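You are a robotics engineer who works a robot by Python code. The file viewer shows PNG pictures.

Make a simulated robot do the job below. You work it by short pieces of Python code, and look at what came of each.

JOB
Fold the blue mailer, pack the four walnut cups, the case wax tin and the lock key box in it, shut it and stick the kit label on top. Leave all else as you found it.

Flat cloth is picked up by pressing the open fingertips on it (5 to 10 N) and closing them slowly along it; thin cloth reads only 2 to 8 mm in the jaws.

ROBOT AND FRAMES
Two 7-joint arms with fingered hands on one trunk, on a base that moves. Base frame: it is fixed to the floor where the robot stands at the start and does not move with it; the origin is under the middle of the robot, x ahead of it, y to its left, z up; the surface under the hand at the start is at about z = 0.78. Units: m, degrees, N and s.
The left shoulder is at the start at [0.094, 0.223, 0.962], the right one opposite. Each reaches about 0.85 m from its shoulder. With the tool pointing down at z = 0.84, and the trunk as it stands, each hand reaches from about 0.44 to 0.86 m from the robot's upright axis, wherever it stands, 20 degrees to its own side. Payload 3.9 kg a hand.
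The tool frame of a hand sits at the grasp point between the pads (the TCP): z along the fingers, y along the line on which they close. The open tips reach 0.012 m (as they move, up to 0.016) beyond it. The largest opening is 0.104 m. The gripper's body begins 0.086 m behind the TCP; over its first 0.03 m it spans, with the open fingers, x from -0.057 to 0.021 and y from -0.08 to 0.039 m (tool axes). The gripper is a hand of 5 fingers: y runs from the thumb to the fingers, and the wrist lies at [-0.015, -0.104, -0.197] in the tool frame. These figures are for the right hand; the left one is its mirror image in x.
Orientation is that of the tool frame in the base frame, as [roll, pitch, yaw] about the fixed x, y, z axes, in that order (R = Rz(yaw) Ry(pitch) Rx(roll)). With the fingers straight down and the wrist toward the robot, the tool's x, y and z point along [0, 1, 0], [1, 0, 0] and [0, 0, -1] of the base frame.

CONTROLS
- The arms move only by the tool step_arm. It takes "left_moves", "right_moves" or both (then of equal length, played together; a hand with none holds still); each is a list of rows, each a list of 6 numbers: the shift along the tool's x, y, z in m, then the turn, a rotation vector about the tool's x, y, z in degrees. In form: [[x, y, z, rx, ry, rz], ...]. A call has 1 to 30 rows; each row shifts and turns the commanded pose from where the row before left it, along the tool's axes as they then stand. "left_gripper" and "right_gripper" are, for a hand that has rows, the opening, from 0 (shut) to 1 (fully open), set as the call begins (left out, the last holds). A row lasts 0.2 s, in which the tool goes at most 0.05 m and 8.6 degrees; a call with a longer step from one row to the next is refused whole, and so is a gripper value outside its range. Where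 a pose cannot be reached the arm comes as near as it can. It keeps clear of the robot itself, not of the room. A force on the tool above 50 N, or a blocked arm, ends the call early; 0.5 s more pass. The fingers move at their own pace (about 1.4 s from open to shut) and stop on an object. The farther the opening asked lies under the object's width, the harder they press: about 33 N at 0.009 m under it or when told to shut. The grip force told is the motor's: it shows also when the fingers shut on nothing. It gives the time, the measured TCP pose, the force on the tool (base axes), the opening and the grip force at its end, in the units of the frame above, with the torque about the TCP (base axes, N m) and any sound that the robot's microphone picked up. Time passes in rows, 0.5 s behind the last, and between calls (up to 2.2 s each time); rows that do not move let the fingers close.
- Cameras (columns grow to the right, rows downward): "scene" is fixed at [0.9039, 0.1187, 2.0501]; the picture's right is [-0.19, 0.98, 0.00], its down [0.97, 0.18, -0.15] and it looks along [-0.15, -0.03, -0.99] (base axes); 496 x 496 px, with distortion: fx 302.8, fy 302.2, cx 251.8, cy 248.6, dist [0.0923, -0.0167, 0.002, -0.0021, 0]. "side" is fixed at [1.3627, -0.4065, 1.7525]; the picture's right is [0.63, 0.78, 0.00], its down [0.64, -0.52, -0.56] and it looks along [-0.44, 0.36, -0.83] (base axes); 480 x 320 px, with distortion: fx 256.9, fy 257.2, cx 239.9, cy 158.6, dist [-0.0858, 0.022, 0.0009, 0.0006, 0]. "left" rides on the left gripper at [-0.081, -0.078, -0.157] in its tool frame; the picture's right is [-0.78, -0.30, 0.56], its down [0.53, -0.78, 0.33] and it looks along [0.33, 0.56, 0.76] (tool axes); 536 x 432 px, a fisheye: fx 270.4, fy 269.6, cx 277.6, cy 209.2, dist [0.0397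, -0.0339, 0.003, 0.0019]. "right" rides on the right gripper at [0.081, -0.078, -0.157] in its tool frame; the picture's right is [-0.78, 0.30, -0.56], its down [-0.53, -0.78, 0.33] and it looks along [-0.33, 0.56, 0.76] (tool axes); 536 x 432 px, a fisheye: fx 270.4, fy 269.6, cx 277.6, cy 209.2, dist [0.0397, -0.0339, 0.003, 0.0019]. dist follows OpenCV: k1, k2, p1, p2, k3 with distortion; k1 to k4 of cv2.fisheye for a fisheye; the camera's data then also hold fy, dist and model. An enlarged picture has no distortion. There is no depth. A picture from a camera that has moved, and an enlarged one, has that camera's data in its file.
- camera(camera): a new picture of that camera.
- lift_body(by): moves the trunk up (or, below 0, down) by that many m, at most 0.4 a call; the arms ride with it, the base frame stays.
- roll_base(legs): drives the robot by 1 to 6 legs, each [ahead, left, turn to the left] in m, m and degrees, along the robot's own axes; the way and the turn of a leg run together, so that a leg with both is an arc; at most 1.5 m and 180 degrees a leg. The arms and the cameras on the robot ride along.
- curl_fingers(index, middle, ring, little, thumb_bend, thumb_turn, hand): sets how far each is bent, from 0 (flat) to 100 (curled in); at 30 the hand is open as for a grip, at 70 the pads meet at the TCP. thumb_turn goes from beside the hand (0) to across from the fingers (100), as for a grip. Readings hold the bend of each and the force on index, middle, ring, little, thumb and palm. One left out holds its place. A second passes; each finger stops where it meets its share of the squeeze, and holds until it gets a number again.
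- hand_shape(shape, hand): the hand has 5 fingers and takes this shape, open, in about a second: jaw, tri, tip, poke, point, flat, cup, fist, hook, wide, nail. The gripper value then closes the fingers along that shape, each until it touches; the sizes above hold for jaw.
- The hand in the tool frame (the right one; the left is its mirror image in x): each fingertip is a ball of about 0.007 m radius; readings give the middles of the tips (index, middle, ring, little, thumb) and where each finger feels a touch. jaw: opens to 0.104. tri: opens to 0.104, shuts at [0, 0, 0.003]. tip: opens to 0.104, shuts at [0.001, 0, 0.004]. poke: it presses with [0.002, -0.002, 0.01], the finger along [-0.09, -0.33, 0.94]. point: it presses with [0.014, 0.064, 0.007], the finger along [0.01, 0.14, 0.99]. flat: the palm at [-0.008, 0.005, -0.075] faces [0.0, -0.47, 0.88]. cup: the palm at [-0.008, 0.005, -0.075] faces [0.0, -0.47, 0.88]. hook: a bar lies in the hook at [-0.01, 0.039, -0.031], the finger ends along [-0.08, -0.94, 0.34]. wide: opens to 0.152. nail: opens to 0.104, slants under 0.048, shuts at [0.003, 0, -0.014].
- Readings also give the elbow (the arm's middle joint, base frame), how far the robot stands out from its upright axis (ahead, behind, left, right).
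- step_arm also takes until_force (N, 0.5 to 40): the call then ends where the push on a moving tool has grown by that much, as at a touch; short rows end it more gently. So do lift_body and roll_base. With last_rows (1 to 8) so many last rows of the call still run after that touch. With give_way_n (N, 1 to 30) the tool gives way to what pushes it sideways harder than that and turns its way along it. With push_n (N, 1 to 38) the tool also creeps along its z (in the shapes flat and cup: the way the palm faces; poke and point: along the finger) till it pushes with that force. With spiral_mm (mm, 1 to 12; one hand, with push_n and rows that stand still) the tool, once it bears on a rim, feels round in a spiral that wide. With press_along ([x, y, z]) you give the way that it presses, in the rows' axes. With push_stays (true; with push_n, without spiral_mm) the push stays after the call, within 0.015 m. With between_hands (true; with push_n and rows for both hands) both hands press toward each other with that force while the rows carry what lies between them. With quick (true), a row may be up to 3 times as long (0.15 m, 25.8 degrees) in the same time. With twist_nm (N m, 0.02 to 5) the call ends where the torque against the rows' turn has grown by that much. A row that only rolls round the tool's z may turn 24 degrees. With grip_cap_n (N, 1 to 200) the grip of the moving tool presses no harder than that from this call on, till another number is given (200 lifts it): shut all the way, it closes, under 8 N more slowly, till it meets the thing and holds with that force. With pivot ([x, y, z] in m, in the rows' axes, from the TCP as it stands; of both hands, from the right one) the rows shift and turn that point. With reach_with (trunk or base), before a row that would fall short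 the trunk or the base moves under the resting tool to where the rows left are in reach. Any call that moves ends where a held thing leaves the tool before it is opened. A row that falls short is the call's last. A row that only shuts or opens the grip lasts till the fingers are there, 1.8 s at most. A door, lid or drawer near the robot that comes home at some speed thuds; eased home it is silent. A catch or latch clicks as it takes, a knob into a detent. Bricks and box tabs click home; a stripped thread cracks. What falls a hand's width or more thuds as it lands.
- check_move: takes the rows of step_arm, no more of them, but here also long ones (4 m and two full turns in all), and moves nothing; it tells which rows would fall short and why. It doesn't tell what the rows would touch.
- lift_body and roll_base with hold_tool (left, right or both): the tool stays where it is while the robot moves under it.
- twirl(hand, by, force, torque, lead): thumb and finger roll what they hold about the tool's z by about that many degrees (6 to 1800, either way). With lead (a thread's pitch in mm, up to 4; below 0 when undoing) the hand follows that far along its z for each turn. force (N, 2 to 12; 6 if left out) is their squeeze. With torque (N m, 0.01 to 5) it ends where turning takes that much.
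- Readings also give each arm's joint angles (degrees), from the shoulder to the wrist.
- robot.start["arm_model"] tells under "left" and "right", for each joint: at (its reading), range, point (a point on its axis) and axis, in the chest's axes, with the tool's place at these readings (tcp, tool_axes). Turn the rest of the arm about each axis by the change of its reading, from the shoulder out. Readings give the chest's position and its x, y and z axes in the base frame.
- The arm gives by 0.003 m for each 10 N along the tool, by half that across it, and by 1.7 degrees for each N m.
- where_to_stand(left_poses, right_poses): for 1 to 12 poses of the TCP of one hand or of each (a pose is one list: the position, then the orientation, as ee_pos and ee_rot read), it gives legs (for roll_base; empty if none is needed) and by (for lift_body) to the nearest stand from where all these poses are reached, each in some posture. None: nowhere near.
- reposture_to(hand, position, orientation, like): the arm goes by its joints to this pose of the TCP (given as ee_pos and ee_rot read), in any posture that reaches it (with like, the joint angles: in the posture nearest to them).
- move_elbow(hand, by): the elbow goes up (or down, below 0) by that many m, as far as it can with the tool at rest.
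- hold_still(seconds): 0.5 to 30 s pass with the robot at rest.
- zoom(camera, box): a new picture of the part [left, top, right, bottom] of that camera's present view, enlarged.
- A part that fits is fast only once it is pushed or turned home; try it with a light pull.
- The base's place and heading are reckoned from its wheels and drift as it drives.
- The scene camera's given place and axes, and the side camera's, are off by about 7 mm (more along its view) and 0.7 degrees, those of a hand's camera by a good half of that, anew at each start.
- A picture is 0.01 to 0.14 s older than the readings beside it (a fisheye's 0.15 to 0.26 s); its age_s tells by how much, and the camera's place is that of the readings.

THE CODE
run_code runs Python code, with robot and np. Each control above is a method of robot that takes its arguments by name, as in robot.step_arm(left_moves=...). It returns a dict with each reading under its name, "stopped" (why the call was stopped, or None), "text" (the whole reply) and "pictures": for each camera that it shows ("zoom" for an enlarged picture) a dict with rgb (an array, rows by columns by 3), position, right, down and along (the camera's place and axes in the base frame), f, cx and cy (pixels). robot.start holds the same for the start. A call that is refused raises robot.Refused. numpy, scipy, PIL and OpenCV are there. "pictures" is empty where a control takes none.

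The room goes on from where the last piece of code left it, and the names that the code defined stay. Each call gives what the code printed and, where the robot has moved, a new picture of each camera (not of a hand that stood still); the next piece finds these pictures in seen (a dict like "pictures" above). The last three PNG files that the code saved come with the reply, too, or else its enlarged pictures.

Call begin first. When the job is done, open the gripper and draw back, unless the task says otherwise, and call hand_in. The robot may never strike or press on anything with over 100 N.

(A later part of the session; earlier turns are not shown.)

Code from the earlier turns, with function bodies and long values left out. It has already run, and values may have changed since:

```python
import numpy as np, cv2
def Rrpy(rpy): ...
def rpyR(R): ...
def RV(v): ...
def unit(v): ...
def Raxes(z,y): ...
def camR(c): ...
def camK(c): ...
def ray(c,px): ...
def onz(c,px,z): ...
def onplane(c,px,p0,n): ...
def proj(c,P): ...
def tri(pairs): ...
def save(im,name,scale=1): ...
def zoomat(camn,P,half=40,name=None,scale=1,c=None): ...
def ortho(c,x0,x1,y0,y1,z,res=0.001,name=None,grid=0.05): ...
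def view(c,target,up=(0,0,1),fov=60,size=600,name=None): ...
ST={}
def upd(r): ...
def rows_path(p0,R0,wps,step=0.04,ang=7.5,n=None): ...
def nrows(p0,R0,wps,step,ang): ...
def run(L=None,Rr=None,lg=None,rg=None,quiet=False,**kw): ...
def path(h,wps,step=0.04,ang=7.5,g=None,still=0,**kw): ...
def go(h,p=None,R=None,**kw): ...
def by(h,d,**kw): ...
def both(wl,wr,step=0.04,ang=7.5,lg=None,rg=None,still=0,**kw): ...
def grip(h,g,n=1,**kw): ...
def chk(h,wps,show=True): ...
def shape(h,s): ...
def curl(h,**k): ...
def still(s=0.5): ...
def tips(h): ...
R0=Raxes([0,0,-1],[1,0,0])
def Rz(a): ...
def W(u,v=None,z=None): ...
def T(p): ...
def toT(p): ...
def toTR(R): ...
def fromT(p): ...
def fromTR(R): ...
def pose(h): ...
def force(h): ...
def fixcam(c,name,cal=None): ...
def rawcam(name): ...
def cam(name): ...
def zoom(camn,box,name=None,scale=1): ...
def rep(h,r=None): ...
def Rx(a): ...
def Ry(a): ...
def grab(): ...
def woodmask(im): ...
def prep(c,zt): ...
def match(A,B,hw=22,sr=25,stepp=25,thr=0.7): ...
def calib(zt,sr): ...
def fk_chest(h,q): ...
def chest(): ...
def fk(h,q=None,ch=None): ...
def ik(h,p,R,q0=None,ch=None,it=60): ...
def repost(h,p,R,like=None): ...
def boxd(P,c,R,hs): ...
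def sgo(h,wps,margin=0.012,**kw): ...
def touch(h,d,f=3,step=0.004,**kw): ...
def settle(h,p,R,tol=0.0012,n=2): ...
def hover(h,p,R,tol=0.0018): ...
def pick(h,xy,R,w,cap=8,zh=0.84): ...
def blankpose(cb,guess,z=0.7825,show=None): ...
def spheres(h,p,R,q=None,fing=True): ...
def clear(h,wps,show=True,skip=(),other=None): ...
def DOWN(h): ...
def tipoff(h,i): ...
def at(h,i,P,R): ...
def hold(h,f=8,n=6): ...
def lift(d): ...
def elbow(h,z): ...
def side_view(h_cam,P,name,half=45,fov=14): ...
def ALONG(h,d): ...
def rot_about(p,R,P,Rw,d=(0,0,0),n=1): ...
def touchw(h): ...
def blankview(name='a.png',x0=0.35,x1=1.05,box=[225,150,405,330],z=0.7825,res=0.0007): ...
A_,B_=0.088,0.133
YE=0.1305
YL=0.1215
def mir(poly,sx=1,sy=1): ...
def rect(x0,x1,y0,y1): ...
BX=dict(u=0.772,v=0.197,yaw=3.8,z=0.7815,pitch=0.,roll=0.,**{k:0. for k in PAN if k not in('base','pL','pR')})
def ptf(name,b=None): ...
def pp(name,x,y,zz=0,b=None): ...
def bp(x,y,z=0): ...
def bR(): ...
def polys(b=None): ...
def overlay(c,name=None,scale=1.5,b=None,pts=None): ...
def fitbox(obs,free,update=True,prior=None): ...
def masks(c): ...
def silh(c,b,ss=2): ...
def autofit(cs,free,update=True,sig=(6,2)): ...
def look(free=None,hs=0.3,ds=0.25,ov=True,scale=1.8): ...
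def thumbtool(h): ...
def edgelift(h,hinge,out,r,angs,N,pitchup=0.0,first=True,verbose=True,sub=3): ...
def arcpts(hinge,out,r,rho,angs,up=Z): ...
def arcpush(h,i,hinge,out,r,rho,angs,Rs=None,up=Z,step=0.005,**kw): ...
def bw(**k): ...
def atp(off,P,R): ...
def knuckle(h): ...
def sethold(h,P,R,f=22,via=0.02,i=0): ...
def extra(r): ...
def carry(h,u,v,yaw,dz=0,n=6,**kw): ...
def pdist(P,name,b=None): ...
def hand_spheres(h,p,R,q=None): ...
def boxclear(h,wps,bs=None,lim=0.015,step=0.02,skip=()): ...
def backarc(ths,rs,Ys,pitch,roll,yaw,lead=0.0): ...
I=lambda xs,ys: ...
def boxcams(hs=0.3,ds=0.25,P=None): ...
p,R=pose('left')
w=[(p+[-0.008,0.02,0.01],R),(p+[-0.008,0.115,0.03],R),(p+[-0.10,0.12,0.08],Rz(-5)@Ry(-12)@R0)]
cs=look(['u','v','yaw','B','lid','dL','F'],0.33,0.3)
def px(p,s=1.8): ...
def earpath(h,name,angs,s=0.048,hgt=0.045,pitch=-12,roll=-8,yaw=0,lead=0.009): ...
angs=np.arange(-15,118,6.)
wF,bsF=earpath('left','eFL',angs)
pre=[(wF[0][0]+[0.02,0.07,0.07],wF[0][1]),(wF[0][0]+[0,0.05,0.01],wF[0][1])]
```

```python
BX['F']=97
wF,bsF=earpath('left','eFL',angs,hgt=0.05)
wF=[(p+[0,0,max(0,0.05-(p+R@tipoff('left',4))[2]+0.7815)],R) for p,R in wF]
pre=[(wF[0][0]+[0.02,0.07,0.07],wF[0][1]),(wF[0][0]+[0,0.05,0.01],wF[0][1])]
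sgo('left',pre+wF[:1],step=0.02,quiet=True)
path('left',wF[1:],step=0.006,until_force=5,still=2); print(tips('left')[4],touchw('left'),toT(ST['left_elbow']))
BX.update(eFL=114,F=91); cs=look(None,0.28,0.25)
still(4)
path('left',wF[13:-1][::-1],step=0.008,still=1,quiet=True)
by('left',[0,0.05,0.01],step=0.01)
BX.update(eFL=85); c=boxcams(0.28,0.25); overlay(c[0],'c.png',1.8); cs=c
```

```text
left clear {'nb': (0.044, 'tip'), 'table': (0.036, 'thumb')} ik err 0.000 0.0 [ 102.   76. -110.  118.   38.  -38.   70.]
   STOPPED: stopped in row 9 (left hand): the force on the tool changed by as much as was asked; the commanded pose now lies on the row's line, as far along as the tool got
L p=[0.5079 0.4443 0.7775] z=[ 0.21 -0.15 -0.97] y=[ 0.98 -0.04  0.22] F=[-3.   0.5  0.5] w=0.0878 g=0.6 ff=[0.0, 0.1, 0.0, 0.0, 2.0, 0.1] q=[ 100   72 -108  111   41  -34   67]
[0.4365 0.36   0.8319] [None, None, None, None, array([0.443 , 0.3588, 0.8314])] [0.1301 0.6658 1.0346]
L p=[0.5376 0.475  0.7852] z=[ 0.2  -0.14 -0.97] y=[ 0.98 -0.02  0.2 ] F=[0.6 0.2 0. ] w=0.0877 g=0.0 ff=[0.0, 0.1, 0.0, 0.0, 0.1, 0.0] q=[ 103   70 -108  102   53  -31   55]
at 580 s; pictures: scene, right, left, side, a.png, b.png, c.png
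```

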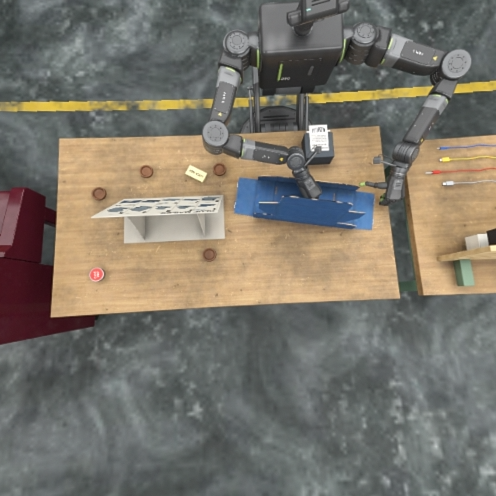

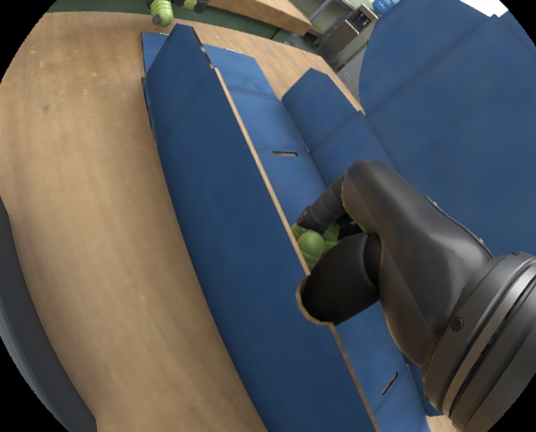

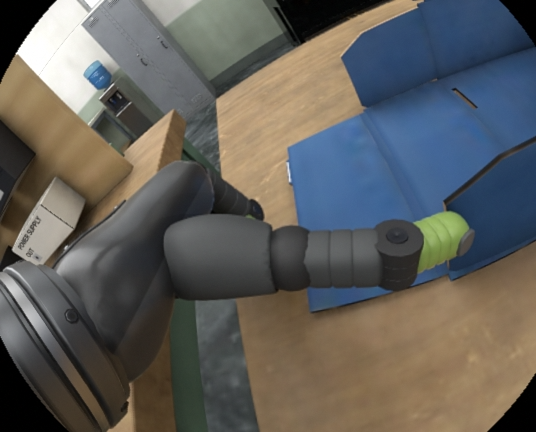

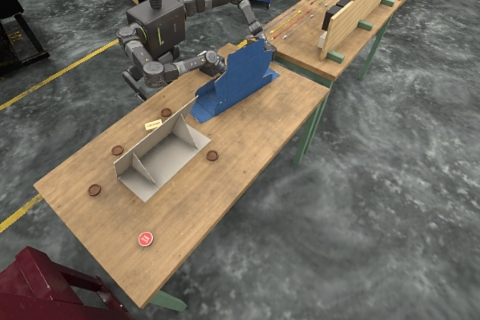

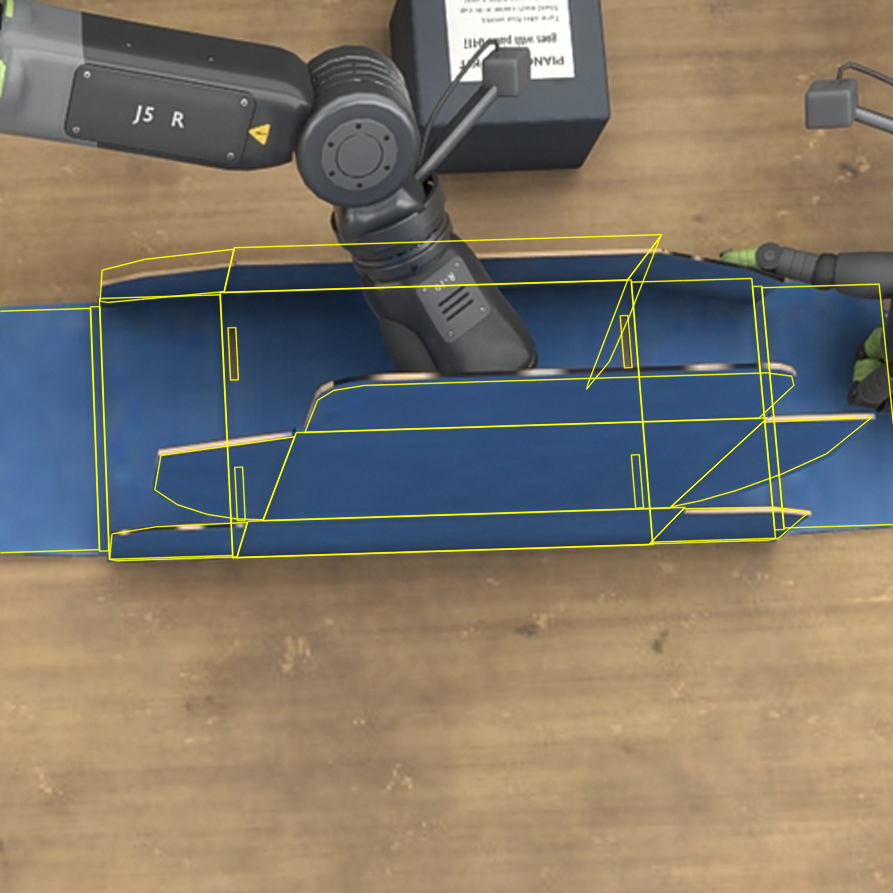

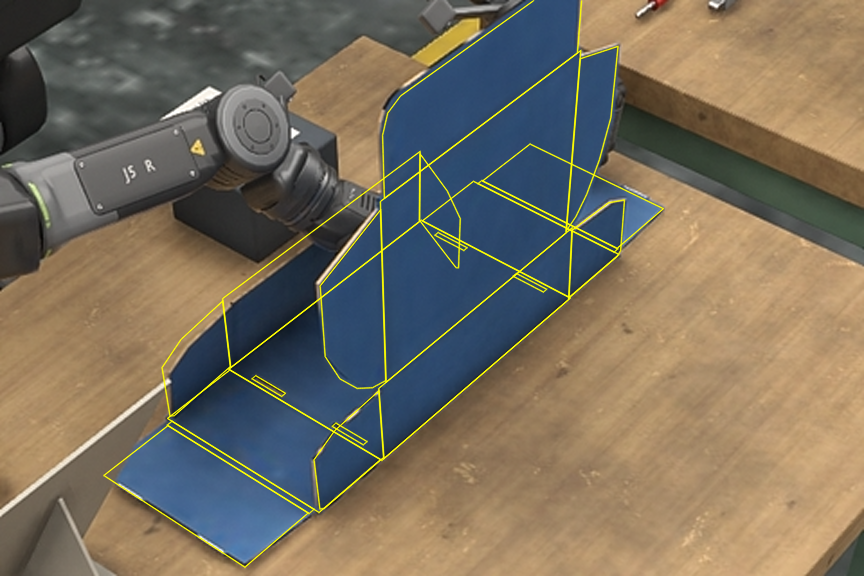

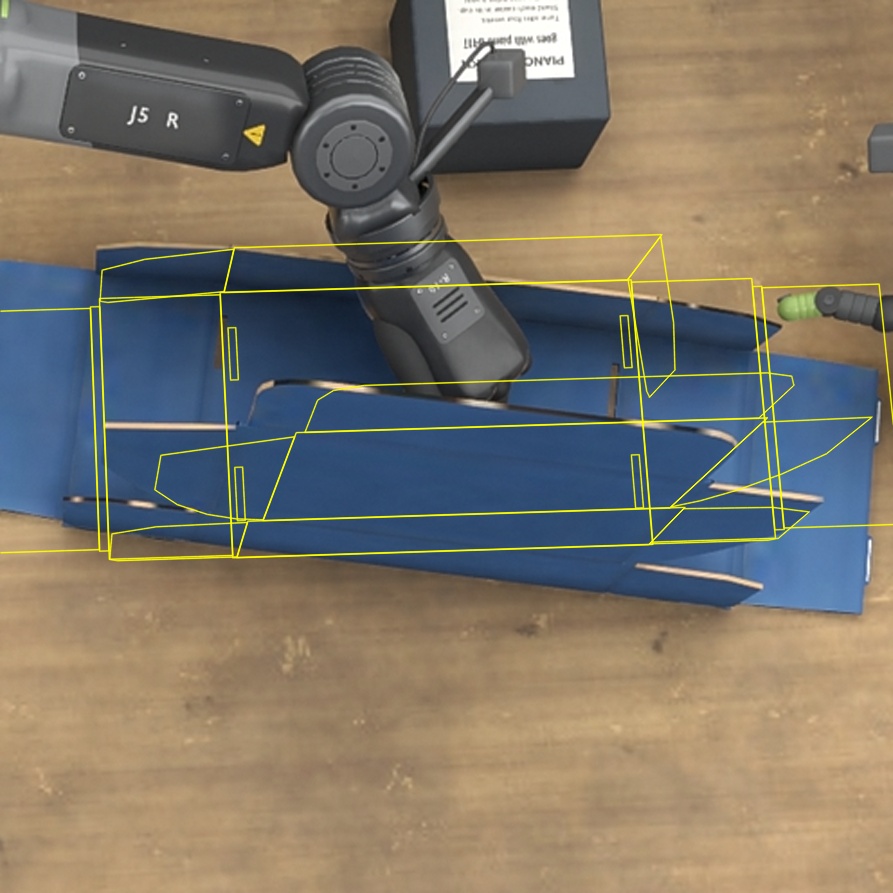

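```python
import inspect
print(BX)
BX.update(dict(yaw=-9.5,u=0.508,v=0.175,F=99,eFL=10,eFR=4,B=92,lid=-2,dL=7))
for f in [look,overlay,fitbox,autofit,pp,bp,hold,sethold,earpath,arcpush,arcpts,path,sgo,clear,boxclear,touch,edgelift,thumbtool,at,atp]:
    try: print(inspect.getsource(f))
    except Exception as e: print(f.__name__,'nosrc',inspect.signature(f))
```

```text
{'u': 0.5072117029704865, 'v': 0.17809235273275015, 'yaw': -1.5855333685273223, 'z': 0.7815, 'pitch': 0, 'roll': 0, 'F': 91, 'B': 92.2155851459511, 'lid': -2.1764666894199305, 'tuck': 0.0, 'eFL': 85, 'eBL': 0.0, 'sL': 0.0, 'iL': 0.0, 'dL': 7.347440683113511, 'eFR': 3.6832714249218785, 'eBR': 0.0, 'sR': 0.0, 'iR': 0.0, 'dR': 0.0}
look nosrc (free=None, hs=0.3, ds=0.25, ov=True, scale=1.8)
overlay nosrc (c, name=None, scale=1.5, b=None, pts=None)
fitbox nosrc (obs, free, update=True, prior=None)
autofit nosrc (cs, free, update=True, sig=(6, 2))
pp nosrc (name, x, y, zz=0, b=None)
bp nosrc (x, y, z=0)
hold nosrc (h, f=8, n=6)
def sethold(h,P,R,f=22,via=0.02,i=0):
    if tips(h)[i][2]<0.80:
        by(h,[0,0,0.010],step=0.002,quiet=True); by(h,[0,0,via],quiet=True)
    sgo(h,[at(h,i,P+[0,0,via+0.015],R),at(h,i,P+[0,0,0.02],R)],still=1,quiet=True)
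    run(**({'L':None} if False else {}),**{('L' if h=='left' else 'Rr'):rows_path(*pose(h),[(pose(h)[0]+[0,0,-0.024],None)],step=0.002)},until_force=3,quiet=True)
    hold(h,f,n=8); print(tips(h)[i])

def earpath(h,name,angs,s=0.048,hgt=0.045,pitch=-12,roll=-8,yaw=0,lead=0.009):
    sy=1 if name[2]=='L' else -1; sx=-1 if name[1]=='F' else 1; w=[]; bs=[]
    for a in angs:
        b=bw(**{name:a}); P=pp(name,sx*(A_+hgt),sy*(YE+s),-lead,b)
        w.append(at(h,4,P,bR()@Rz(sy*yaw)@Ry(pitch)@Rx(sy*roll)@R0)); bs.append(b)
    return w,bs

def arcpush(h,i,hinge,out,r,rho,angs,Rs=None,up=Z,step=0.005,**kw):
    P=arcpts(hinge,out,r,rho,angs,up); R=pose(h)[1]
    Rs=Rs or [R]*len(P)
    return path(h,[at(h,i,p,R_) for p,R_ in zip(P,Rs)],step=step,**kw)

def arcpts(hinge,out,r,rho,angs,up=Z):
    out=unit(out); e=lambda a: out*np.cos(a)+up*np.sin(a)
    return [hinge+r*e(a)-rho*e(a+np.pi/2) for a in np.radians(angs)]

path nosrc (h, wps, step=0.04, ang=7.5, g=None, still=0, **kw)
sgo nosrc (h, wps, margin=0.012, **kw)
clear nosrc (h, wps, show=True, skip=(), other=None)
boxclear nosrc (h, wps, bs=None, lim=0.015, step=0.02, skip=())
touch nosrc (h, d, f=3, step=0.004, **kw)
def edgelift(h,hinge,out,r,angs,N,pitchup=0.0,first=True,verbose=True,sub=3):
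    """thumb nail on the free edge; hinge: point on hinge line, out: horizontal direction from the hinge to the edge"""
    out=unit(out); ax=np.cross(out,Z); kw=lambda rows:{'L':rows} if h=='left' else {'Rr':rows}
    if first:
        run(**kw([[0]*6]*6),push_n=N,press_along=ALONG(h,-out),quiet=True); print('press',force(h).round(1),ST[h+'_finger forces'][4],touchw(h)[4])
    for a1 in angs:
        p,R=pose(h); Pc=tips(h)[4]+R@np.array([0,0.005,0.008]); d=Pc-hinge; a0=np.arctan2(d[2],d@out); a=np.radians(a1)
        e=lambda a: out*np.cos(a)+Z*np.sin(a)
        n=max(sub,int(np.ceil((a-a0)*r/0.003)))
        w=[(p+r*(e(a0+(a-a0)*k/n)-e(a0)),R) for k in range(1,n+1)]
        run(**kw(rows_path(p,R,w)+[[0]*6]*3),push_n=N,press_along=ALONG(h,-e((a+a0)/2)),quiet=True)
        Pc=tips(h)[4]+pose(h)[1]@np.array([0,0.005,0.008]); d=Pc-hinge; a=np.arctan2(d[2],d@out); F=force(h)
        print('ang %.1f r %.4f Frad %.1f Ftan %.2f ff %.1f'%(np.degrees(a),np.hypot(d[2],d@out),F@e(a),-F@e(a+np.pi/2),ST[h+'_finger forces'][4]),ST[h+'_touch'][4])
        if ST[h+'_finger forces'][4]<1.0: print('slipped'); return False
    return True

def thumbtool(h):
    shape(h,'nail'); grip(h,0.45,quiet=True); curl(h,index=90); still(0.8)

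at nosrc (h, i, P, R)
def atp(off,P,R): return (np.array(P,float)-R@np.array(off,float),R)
at 580 s; pictures: none, as the robot has not moved
```

```python
import glob,os
cs=look(['u','v','yaw'],hs=0.3,ds=0.25)
c=cam('left'); overlay(c,'c.png',1.8)
rep('left');rep('right')
```

```text
{'u': 0.518, 'v': 0.1636, 'yaw': -10.6}
L p=[0.5376 0.475  0.7852] z=[ 0.2  -0.14 -0.97] y=[ 0.98 -0.02  0.2 ] F=[0.6 0.2 0. ] w=0.0877 g=0.0 ff=[0.0, 0.1, 0.0, 0.0, 0.1, 0.0] q=[ 103   70 -108  102   53  -31   55]
R p=[0.4984 0.1913 0.7929] z=[ 0.13  0.09 -0.99] y=[0.81 0.56 0.16] F=[ 7.7 -5.5 25.5] w=0.0000 g=0.1 ff=[25.2, 0.1, 0.1, 0.0, 0.0, 0.0] q=[ 96  21 -97 100  45 -53  61]
at 580 s; pictures: a.png, b.png, c.png
```

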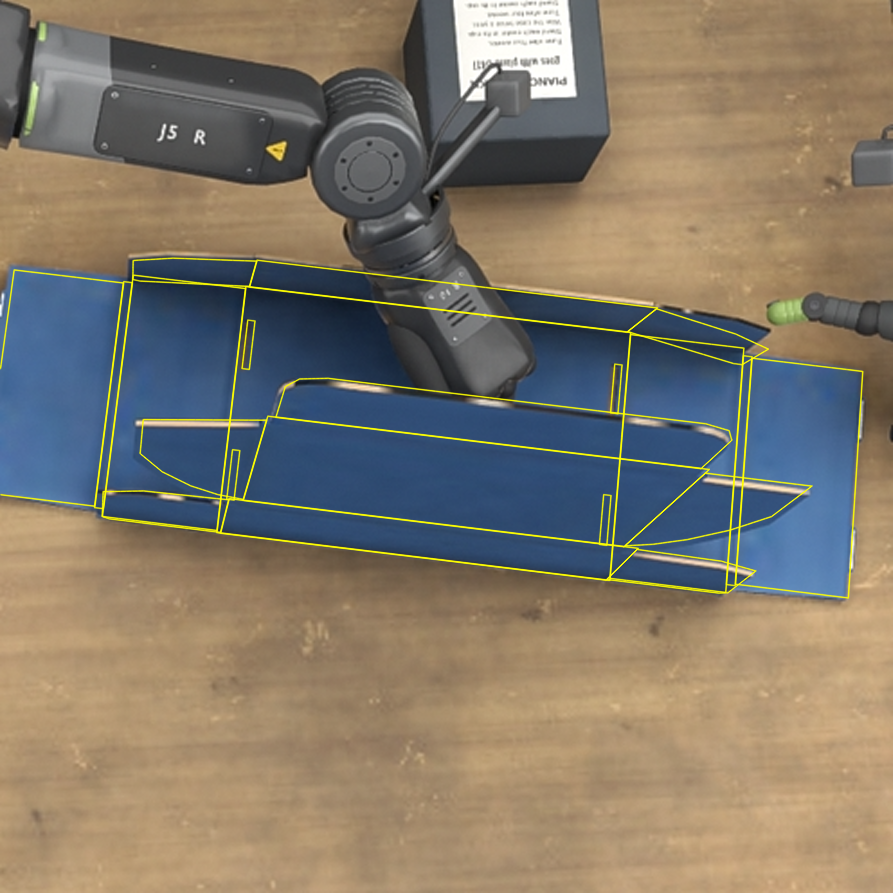

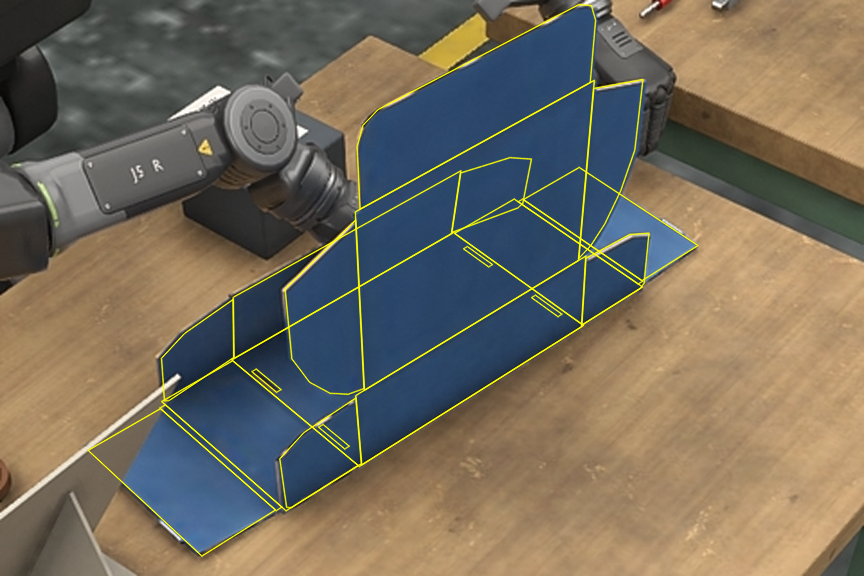

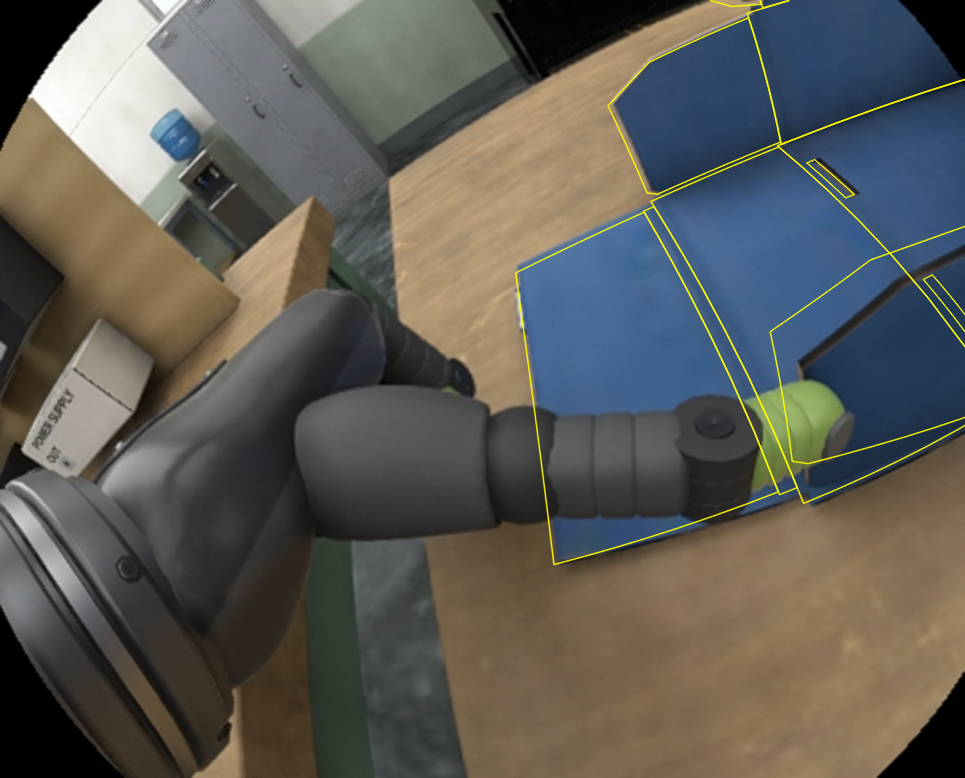

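```python
px=lambda p,s=1.8:((np.array(p,float)+0.5)/s-0.5)
fitbox([(c,px((802,363)),'eFL',-0.147,0.211),(c,px((897,285)),'eFL',-0.1585,0.185),(cs[0],px((769,329)),'eFL',-0.147,0.211),(cs[0],px((657,305)),'eFL',-0.1615,0.1305),(cs[1],px((233,296)),'eFR',-0.1615,-0.1305),(cs[1],px((158,356)),'eFR',-0.147,-0.211),(cs[0],px((129,257)),'eFR',-0.147,-0.211)],['F','eFL','eFR'])
overlay(cs[0],'a.png',1.8);overlay(c,'b.png',1.8)
c2=cam('right'); overlay(c2,'c.png',1.8)
```

```text
{'F': 97.4, 'eFL': 1.6, 'eFR': 3.5} res mm [3.3 0.9 2.  0.4 2.  1.  2.7]
at 580 s; pictures: a.png, b.png, c.png
```

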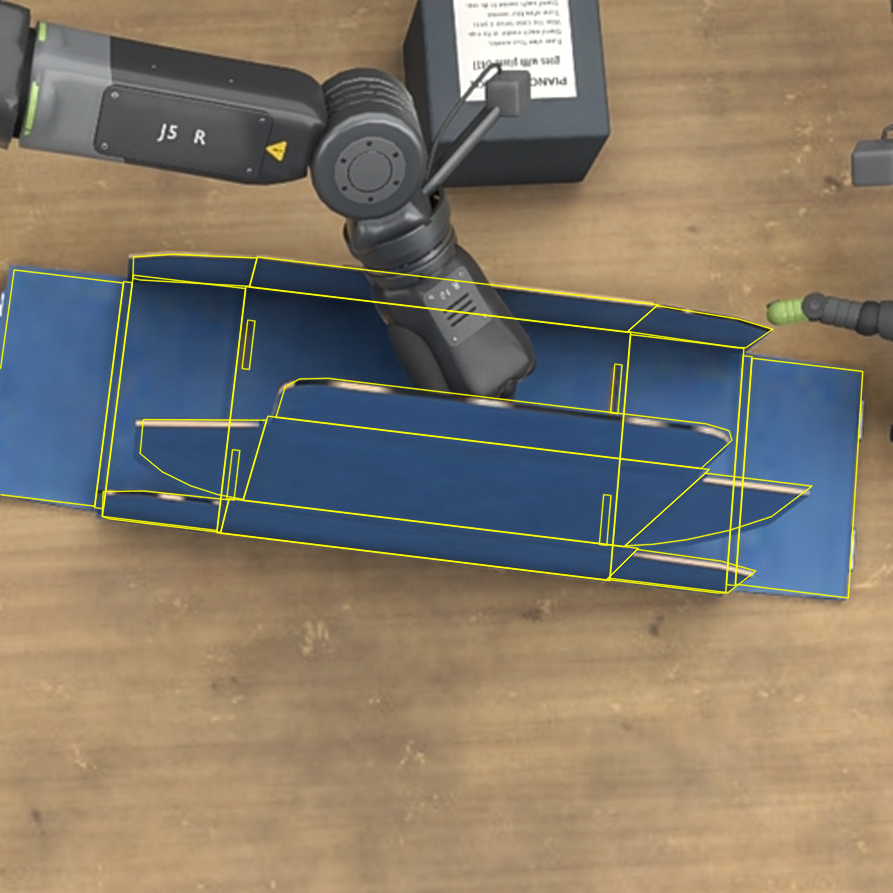

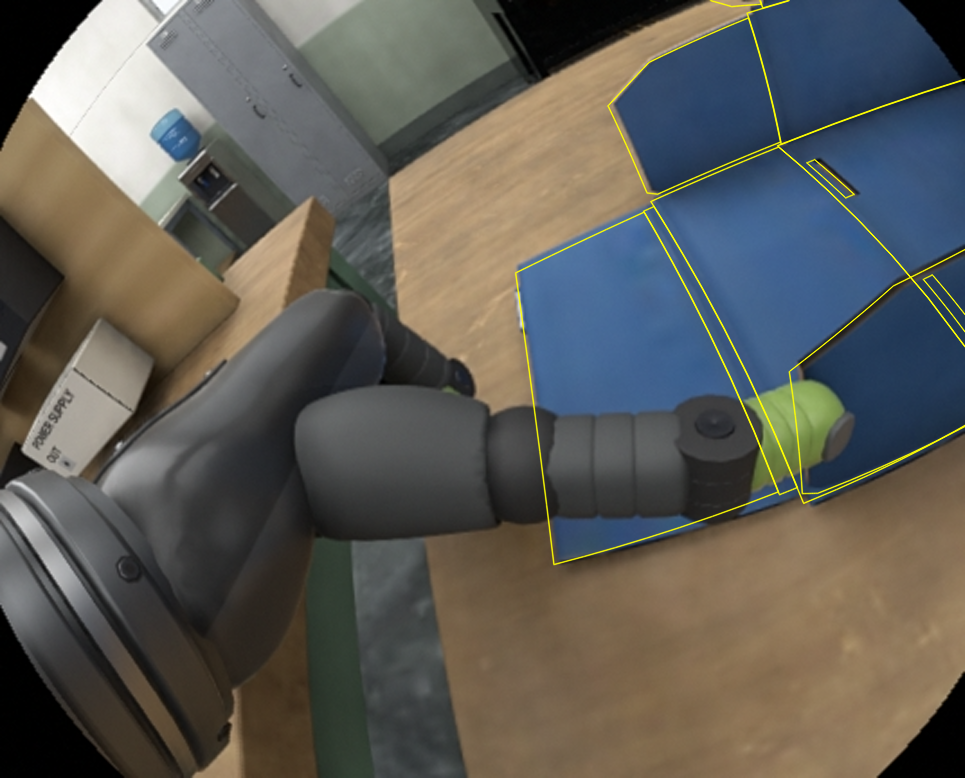

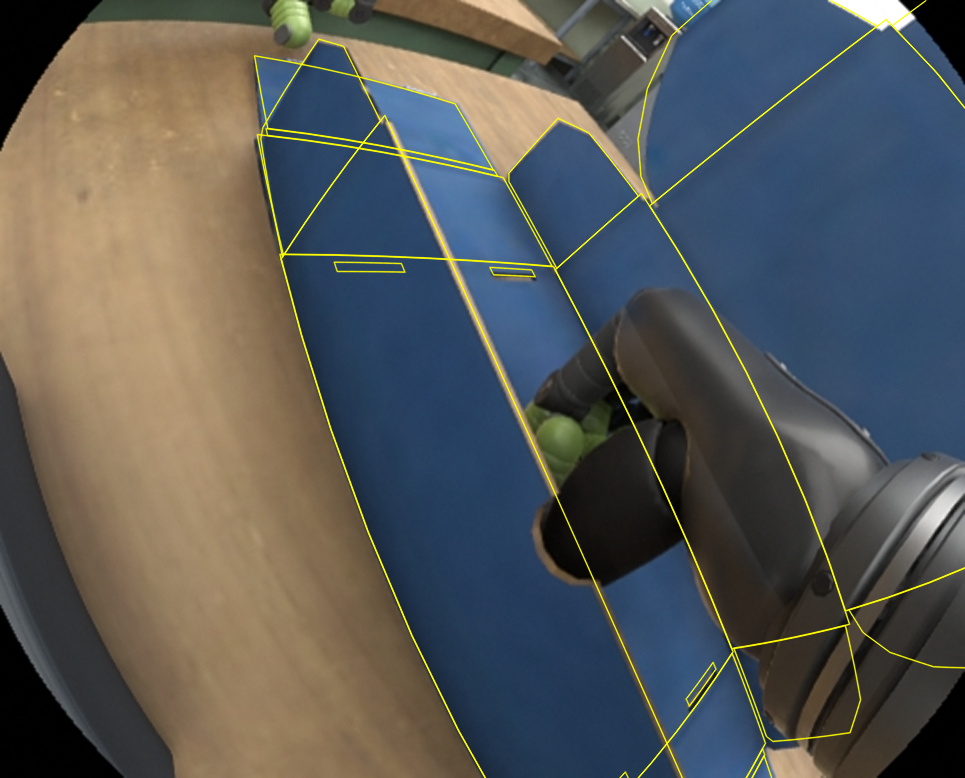

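```python
src='''
def boxloc(P): R,t=ptf('base'); return (np.array(P)-t)@R
def ok(r): assert not r['stopped'], r['stopped']; return r
def wallpath(h,name,angs,Y,hgt,R,side=+1,i=4,lead=0.009):
    sx=-1 if name=='F' else 1; w=[]; bs=[]
    for a in angs:
        b=bw(**{name:a}); w.append(at(h,i,pp(name,sx*(A_+hgt),Y,side*lead,b),R)); bs.append(b)
    return w,bs
def trace(h,wps,step=0.01,i=4,fmax=8,**kw):
    for w in wps:
        r=path(h,[w],step=step,quiet=True,**kw); F=force(h)@bR()
        print('tip',boxloc(tips(h)[i]),'F',F.round(1),'ff',ST[h+'_finger forces'])
        if r['stopped'] or np.linalg.norm(F)>fmax: print('HALT'); return False
    return True
'''
open('lib9.py','w').write(src); exec(src)
R1=bR()@Rz(-18)@Ry(-12)@Rx(-5)@R0
print(boxloc(tips('left')[4]),boxloc(tips('right')[0]))
pre=[at('left',4,bp(-0.09,0.235,0.06),pose('left')[1]),at('left',4,bp(-0.05,0.225,0.062),R1),at('left',4,bp(-0.05,0.115,0.062),R1)]
w,bs=wallpath('left','F',[100,90,78],0.115,0.06,R1)
clear('left',pre+w); boxclear('left',pre+w,[BX]*3+bs)
```

```text
[-0.0895  0.2133  0.0587] [-0.0296  0.0229  0.0095]
left clear {'nb': (0.038, 'tip'), 'table': (0.044, 'thumb')} ik err 0.000 0.0 [ 110.   54. -118.   98.   77.  -21.   27.]
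left box {'eFL:tip': (0.008, 0), 'eBL:f1': (0.014, 2), 'eBL:f2': (0.012, 2), 'F:tip': (-0.0, 5), 'F:thumb': (0.006, 3), 'eFL:thumb': (0.005, 3)}
at 580 s; pictures: none, as the robot has not moved
```

```python
ok(path('left',pre,step=0.025,quiet=True))
w,bs=wallpath('left','F',[100,94,88,82,78],0.115,0.06,R1)
trace('left',w,step=0.01)
still(1.0); print(force('left')@bR())
w,bs=wallpath('left','F',[84,90,96,106],0.115,0.06,R1)
trace('left',w,step=0.01)
def topF(name='c.png'):
    c=zoomat('scene',bp(-0.08,0,0.05),62,c=fixcam(robot.start['pictures']['scene'],'scene')); overlay(c,name,1.8); return c
c2=cam('right'); overlay(c2,'b.png',1.8)
c=topF('a.png')
```

```text
tip [-0.0676  0.1142  0.055 ] F [-0.2  0.6  0.1] ff [0.0, 0.1, 0.0, 0.1, 0.0, 0.1]
tip [-0.0771  0.1164  0.0602] F [-0.2  0.8  0.8] ff [0.1, 0.0, 0.1, 0.1, 0.1, 0.0]
tip [-0.078   0.1141  0.06  ] F [ 1.1  0.3 -0.3] ff [0.1, 0.0, 0.1, 0.1, 0.1, 0.0]
tip [-0.0848  0.1125  0.0607] F [0.5 0.1 0.4] ff [0.1, 0.1, 0.0, 0.0, 0.9, 0.0]
tip [-0.0912  0.1142  0.0602] F [ 1.  -0.2 -0.1] ff [0.0, 0.0, 0.0, 0.0, 1.3, 0.1]
[ 0.9848 -0.3467 -0.1   ]
tip [-0.0847  0.1144  0.0596] F [-0.7 -1.5 -0.4] ff [0.1, 0.0, 0.1, 0.0, 0.2, 0.1]
tip [-0.0833  0.1161  0.0576] F [ 0.1  0.5 -0.2] ff [0.0, 0.1, 0.0, 0.0, 0.0, 0.0]
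tip [-0.0741  0.113   0.0574] F [-1.4  0.3  0.3] ff [0.1, 0.0, 0.0, 0.0, 0.1, 0.0]
tip [-0.0636  0.1158  0.0549] F [-0.1 -0.8 -0.4] ff [0.0, 0.1, 0.0, 0.1, 0.0, 0.0]
at 590 s; pictures: scene, left, side, b.png, a.png
```

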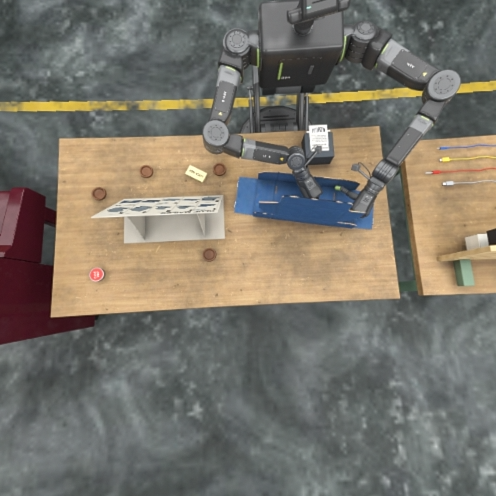

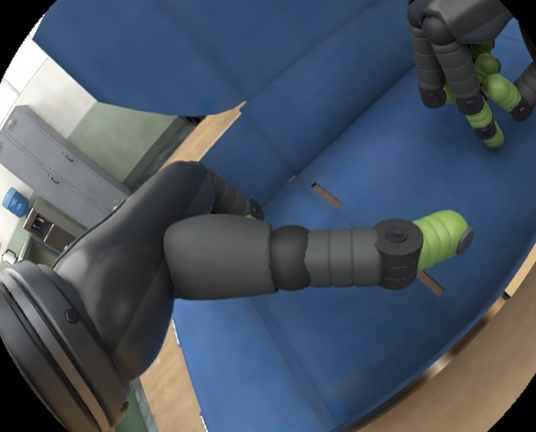

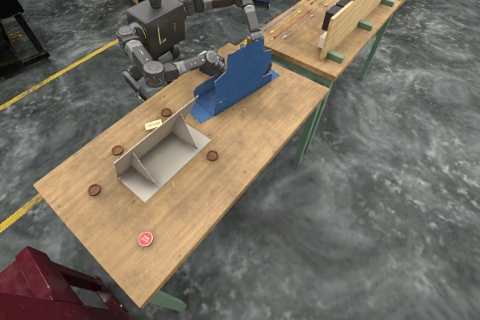

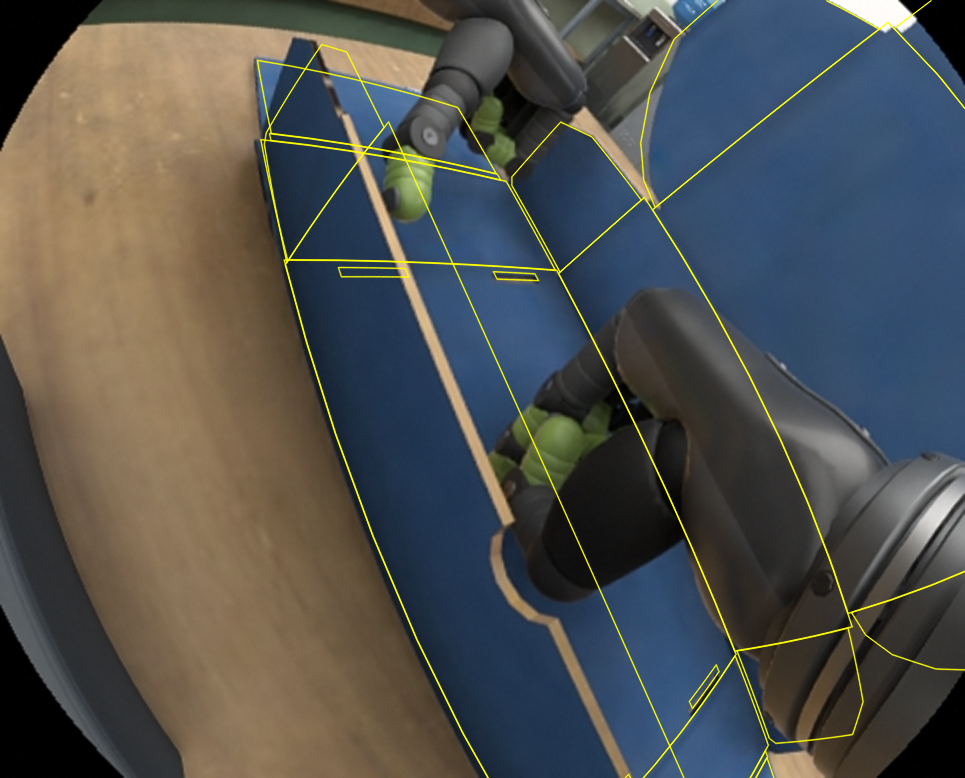

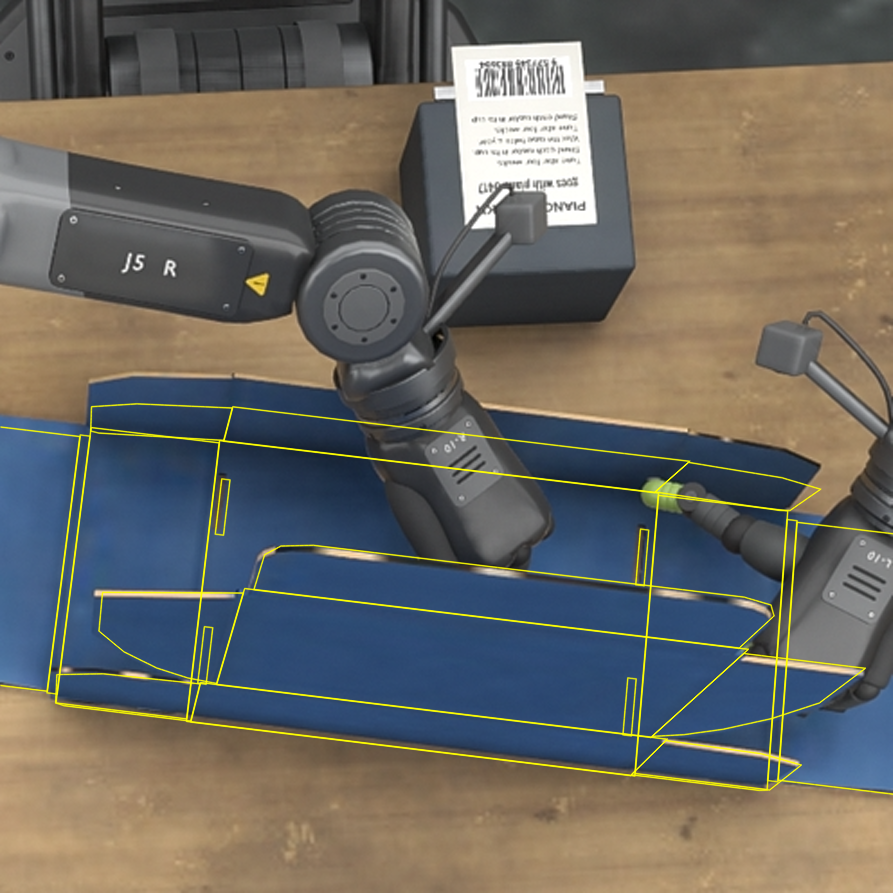

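```python
fitbox([(c,px((688,430)),'eFL',-0.1615,0.1305),(c,px((821,466)),'eFL',-0.147,0.211),(c,px((233,375)),'eFR',-0.1615,-0.1305),(c,px((89,381)),'eFR',-0.147,-0.211),(c2,px((347,115)),'F',-0.164,0.1305)],['F','eFL','eFR'])
for yw,rl in((25,-5),(35,-5),(35,-12),(45,-8)):
    R1=bR()@Rz(yw)@Ry(-12)@Rx(rl)@R0
    pre=[at('left',4,bp(-0.02,0.125,0.062),pose('left')[1]),at('left',4,bp(0.03,0.118,0.062),R1)]
    w,bs=wallpath('left','B',[96,88,82],0.116,0.06,R1)
    print(yw,rl); clear('left',pre+w); boxclear('left',pre+w,[BX]*2+bs)
```

```text
{'F': 83.7, 'eFL': 2.0, 'eFR': 3.0} res mm [2.1 0.6 2.4 2.9 3.2]
25 -5
left clear {'table': (0.046, 'thumb')} ik err 0.000 0.0 [ 105.   35. -113.   78.   47.  -47.   84.]
left box {'eBL:f1': (-0.01, 1), 'eBL:f2': (-0.003, 0), 'eBL:f0': (-0.007, 0), 'eBL:f3': (0.01, 0), 'dL:f0': (0.009, 0), 'dL:palm': (0.01, 0), 'B:tip': (-0.0, 4), 'eBL:tip': (0.002, 2), 'B:thumb': (0.006, 2), 'lid:tip': (0.009, 2), 'lid:thumb': (0.013, 2), 'eBL:thumb': (0.005, 2), 'dL:tip': (0.012, 4), 'dL:thumb': (0.009, 2)}
35 -5
left clear {'table': (0.046, 'thumb')} ik err 0.000 0.0 [ 104.   35. -112.   82.   43.  -59.   95.]
left box {'eBL:f1': (-0.008, 1), 'eBL:f2': (-0.003, 0), 'eBL:f0': (-0.007, 0), 'eBL:f3': (0.01, 0), 'dL:f0': (0.009, 0), 'dL:palm': (0.01, 0), 'B:tip': (-0.0, 4), 'B:thumb': (0.009, 2), 'lid:tip': (0.009, 2), 'lid:thumb': (0.014, 2), 'eBL:tip': (0.008, 4), 'eBL:thumb': (0.009, 2), 'dL:tip': (0.012, 4), 'dL:thumb': (0.011, 2)}
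35 -12
left clear {'table': (0.038, 'thumb')} ik err 0.000 0.0 [ 100.   38. -108.   82.   39.  -53.   98.]
left box {'eBL:f1': (-0.009, 1), 'eBL:f2': (-0.003, 0), 'eBL:f0': (-0.007, 0), 'eBL:f3': (0.01, 0), 'dL:f0': (0.009, 0), 'dL:palm': (0.01, 0), 'B:tip': (-0.0, 4), 'B:thumb': (0.01, 2), 'lid:tip': (0.009, 2), 'eBL:tip': (0.008, 4), 'eBL:thumb': (0.009, 2), 'dL:tip': (0.012, 4), 'dL:thumb': (0.013, 2)}
45 -8
left clear {'table': (0.045, 'thumb')} ik err 0.000 0.0 [ 102.   35. -109.   86.   40.  -68.  105.]
left box {'eBL:f1': (-0.007, 1), 'eBL:f2': (-0.003, 0), 'eBL:f0': (-0.007, 0), 'eBL:f3': (0.01, 0), 'dL:f0': (0.009, 0), 'dL:palm': (0.01, 0), 'B:tip': (-0.0, 4), 'B:thumb': (0.012, 2), 'lid:tip': (0.009, 2), 'eBL:tip': (0.008, 4), 'eBL:thumb': (0.012, 2), 'dL:tip': (0.012, 4), 'dL:thumb': (0.014, 2)}
at 590 s; pictures: none, as the robot has not moved
```

```python
R1=bR()@Rz(38)@Ry(-12)@Rx(-5)@R0
pre=[at('left',4,bp(-0.055,0.19,0.062),pose('left')[1]),at('left',4,bp(0.02,0.18,0.062),R1),at('left',4,bp(0.045,0.14,0.062),R1)]
w,bs=wallpath('left','B',[100,88,82],0.12,0.06,R1)
clear('left',pre+w); boxclear('left',pre+w,[BX]*3+bs)
```

```text
left clear {'table': (0.046, 'thumb')} ik err 0.000 0.0 [ 104.   35. -111.   83.   43.  -62.   97.]
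left box {'B:tip': (-0.0, 5), 'eBL:tip': (0.005, 5), 'B:thumb': (0.011, 3), 'lid:tip': (0.009, 3), 'eBL:thumb': (0.009, 3), 'eBL:f0': (0.012, 5), 'dL:tip': (0.011, 3), 'dL:thumb': (0.011, 3)}
at 590 s; pictures: none, as the robot has not moved
```

```python
ok(path('left',pre,step=0.025,quiet=True))
w,bs=wallpath('left','B',[100,93,87,81],0.12,0.06,R1)
trace('left',w,step=0.01)
still(0.6); print(force('left')@bR(),boxloc(tips('left')[4]))
ok(path('left',[at('left',4,bp(0.07,0.125,0.062),R1),pre[2],pre[1]],step=0.02,quiet=True))
BX['B']=86
cs=look(['B','lid','dL','dR','u','v','yaw'])
```

```text
tip [0.0695 0.1206 0.0561] F [ 0.   0.4 -0.6] ff [0.0, 0.1, 0.1, 0.0, 0.1, 0.1]
tip [0.0756 0.1195 0.059 ] F [-0.5 -0.1  0.3] ff [0.1, 0.0, 0.1, 0.0, 0.0, 0.0]
tip [0.0808 0.1199 0.0606] F [1.1 0.3 0. ] ff [0.1, 0.0, 0.1, 0.1, 0.0, 0.0]
tip [0.0887 0.1192 0.0607] F [-0.6  0.1  0.3] ff [0.0, 0.0, 0.0, 0.0, 0.5, 0.1]
[-0.2997  0.0141  0.    ] [0.0885 0.1195 0.0614]
{'B': 84.9, 'lid': -5.8, 'dL': 2.7, 'dR': 0.0, 'u': 0.516, 'v': 0.1625, 'yaw': -10.6}
at 598 s; pictures: scene, left, side, a.png, b.png
```

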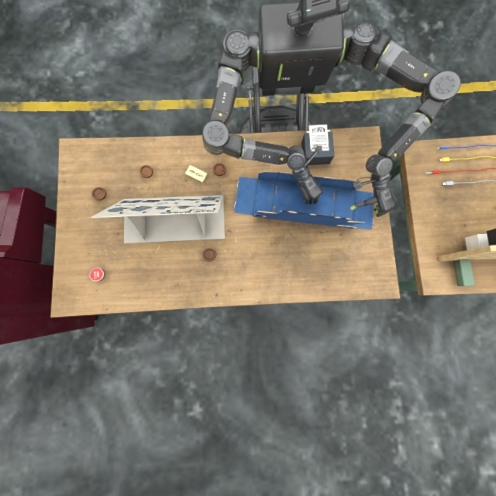

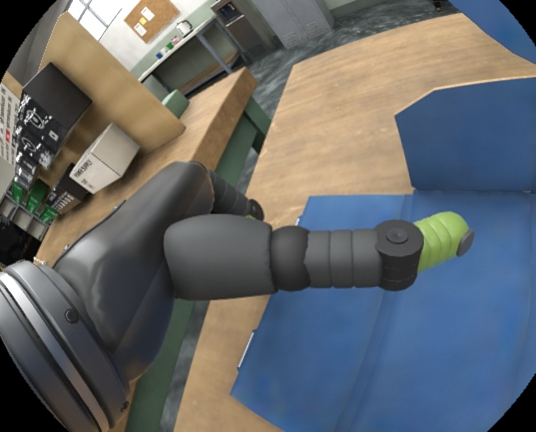

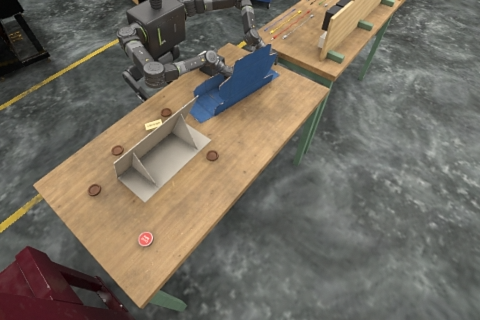

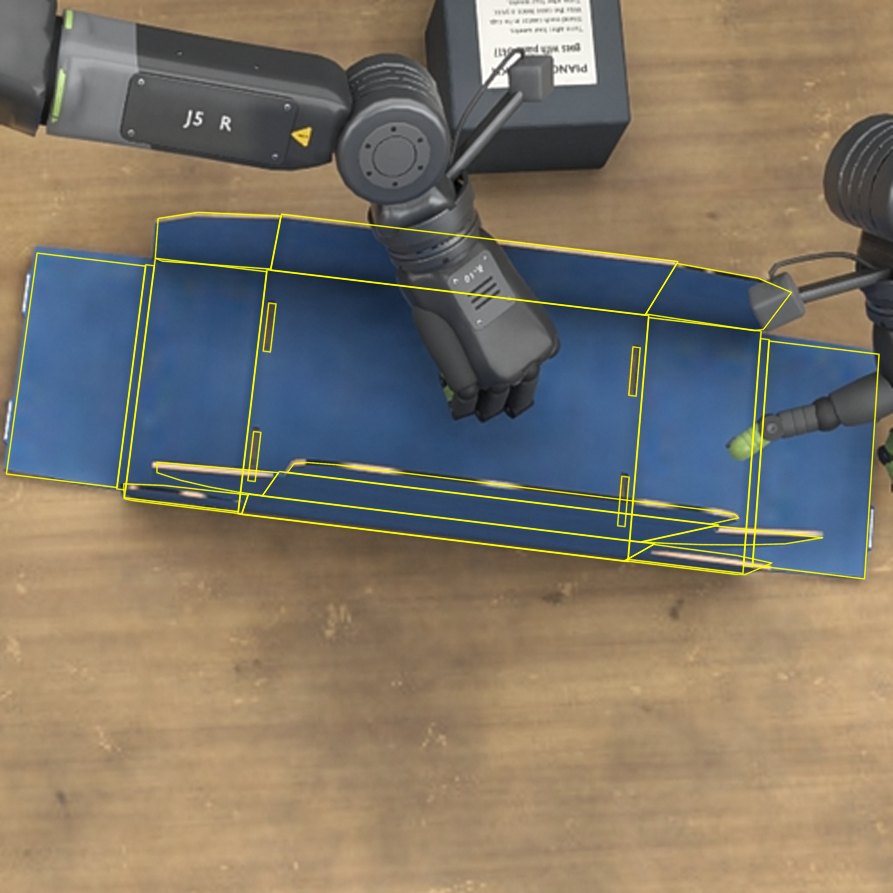

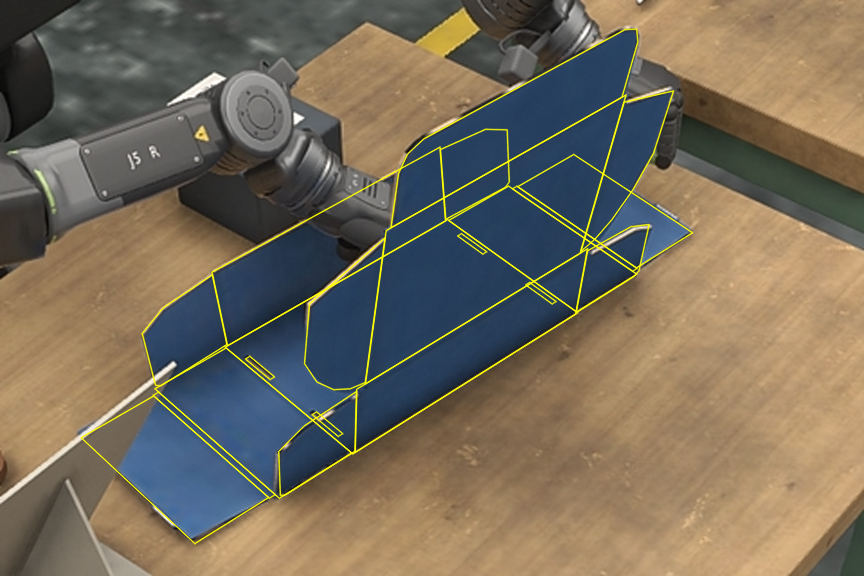

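```python
BX.update(u=0.517,v=0.163)
angs=[-8,10,25,40,55,70,85,100,110,118]
w,bs=earpath('left','eFL',angs,s=0.055,hgt=0.042,pitch=-12,roll=-3)
R1=w[0][1]
pre=[at('left',4,bp(-0.03,0.235,0.06),R1),at('left',4,bp(-0.115,0.235,0.05),R1),at('left',4,bp(-0.115,0.19,0.045),R1)]
clear('left',pre+w); boxclear('left',pre+w,[BX]*3+bs)
```

```text
left clear {'nb': (0.044, 'tip'), 'table': (0.034, 'thumb')} ik err 0.000 0.0 [ 107.   51. -115.   98.   46.  -34.   66.]
left box {'eFL:tip': (-0.0, 12), 'eFL:thumb': (-0.008, 3)}
at 598 s; pictures: none, as the robot has not moved
```

```python
ok(path('left',pre,step=0.025,quiet=True))
good=trace('left',w,step=0.008,fmax=5)
if good:
    still(4.0); print(force('left')@bR())
    c=topF('a.png')
```

```text
tip [-0.11    0.184   0.0396] F [ 0.   0.1 -0.4] ff [0.0, 0.0, 0.0, 0.1, 0.0, 0.1]
tip [-0.0907  0.1857  0.0429] F [-1.1 -0.3 -0.3] ff [0.0, 0.0, 0.1, 0.1, 0.3, 0.0]
tip [-0.0781  0.1838  0.0458] F [-1.5  1.1 -0.8] ff [0.0, 0.1, 0.0, 0.0, 1.0, 0.0]
tip [-0.0691  0.1798  0.0446] F [-2.7  4.2  0.5] ff [0.0, 0.0, 0.0, 0.0, 3.5, 0.0]
HALT
at 606 s; pictures: scene, right, left, side
```

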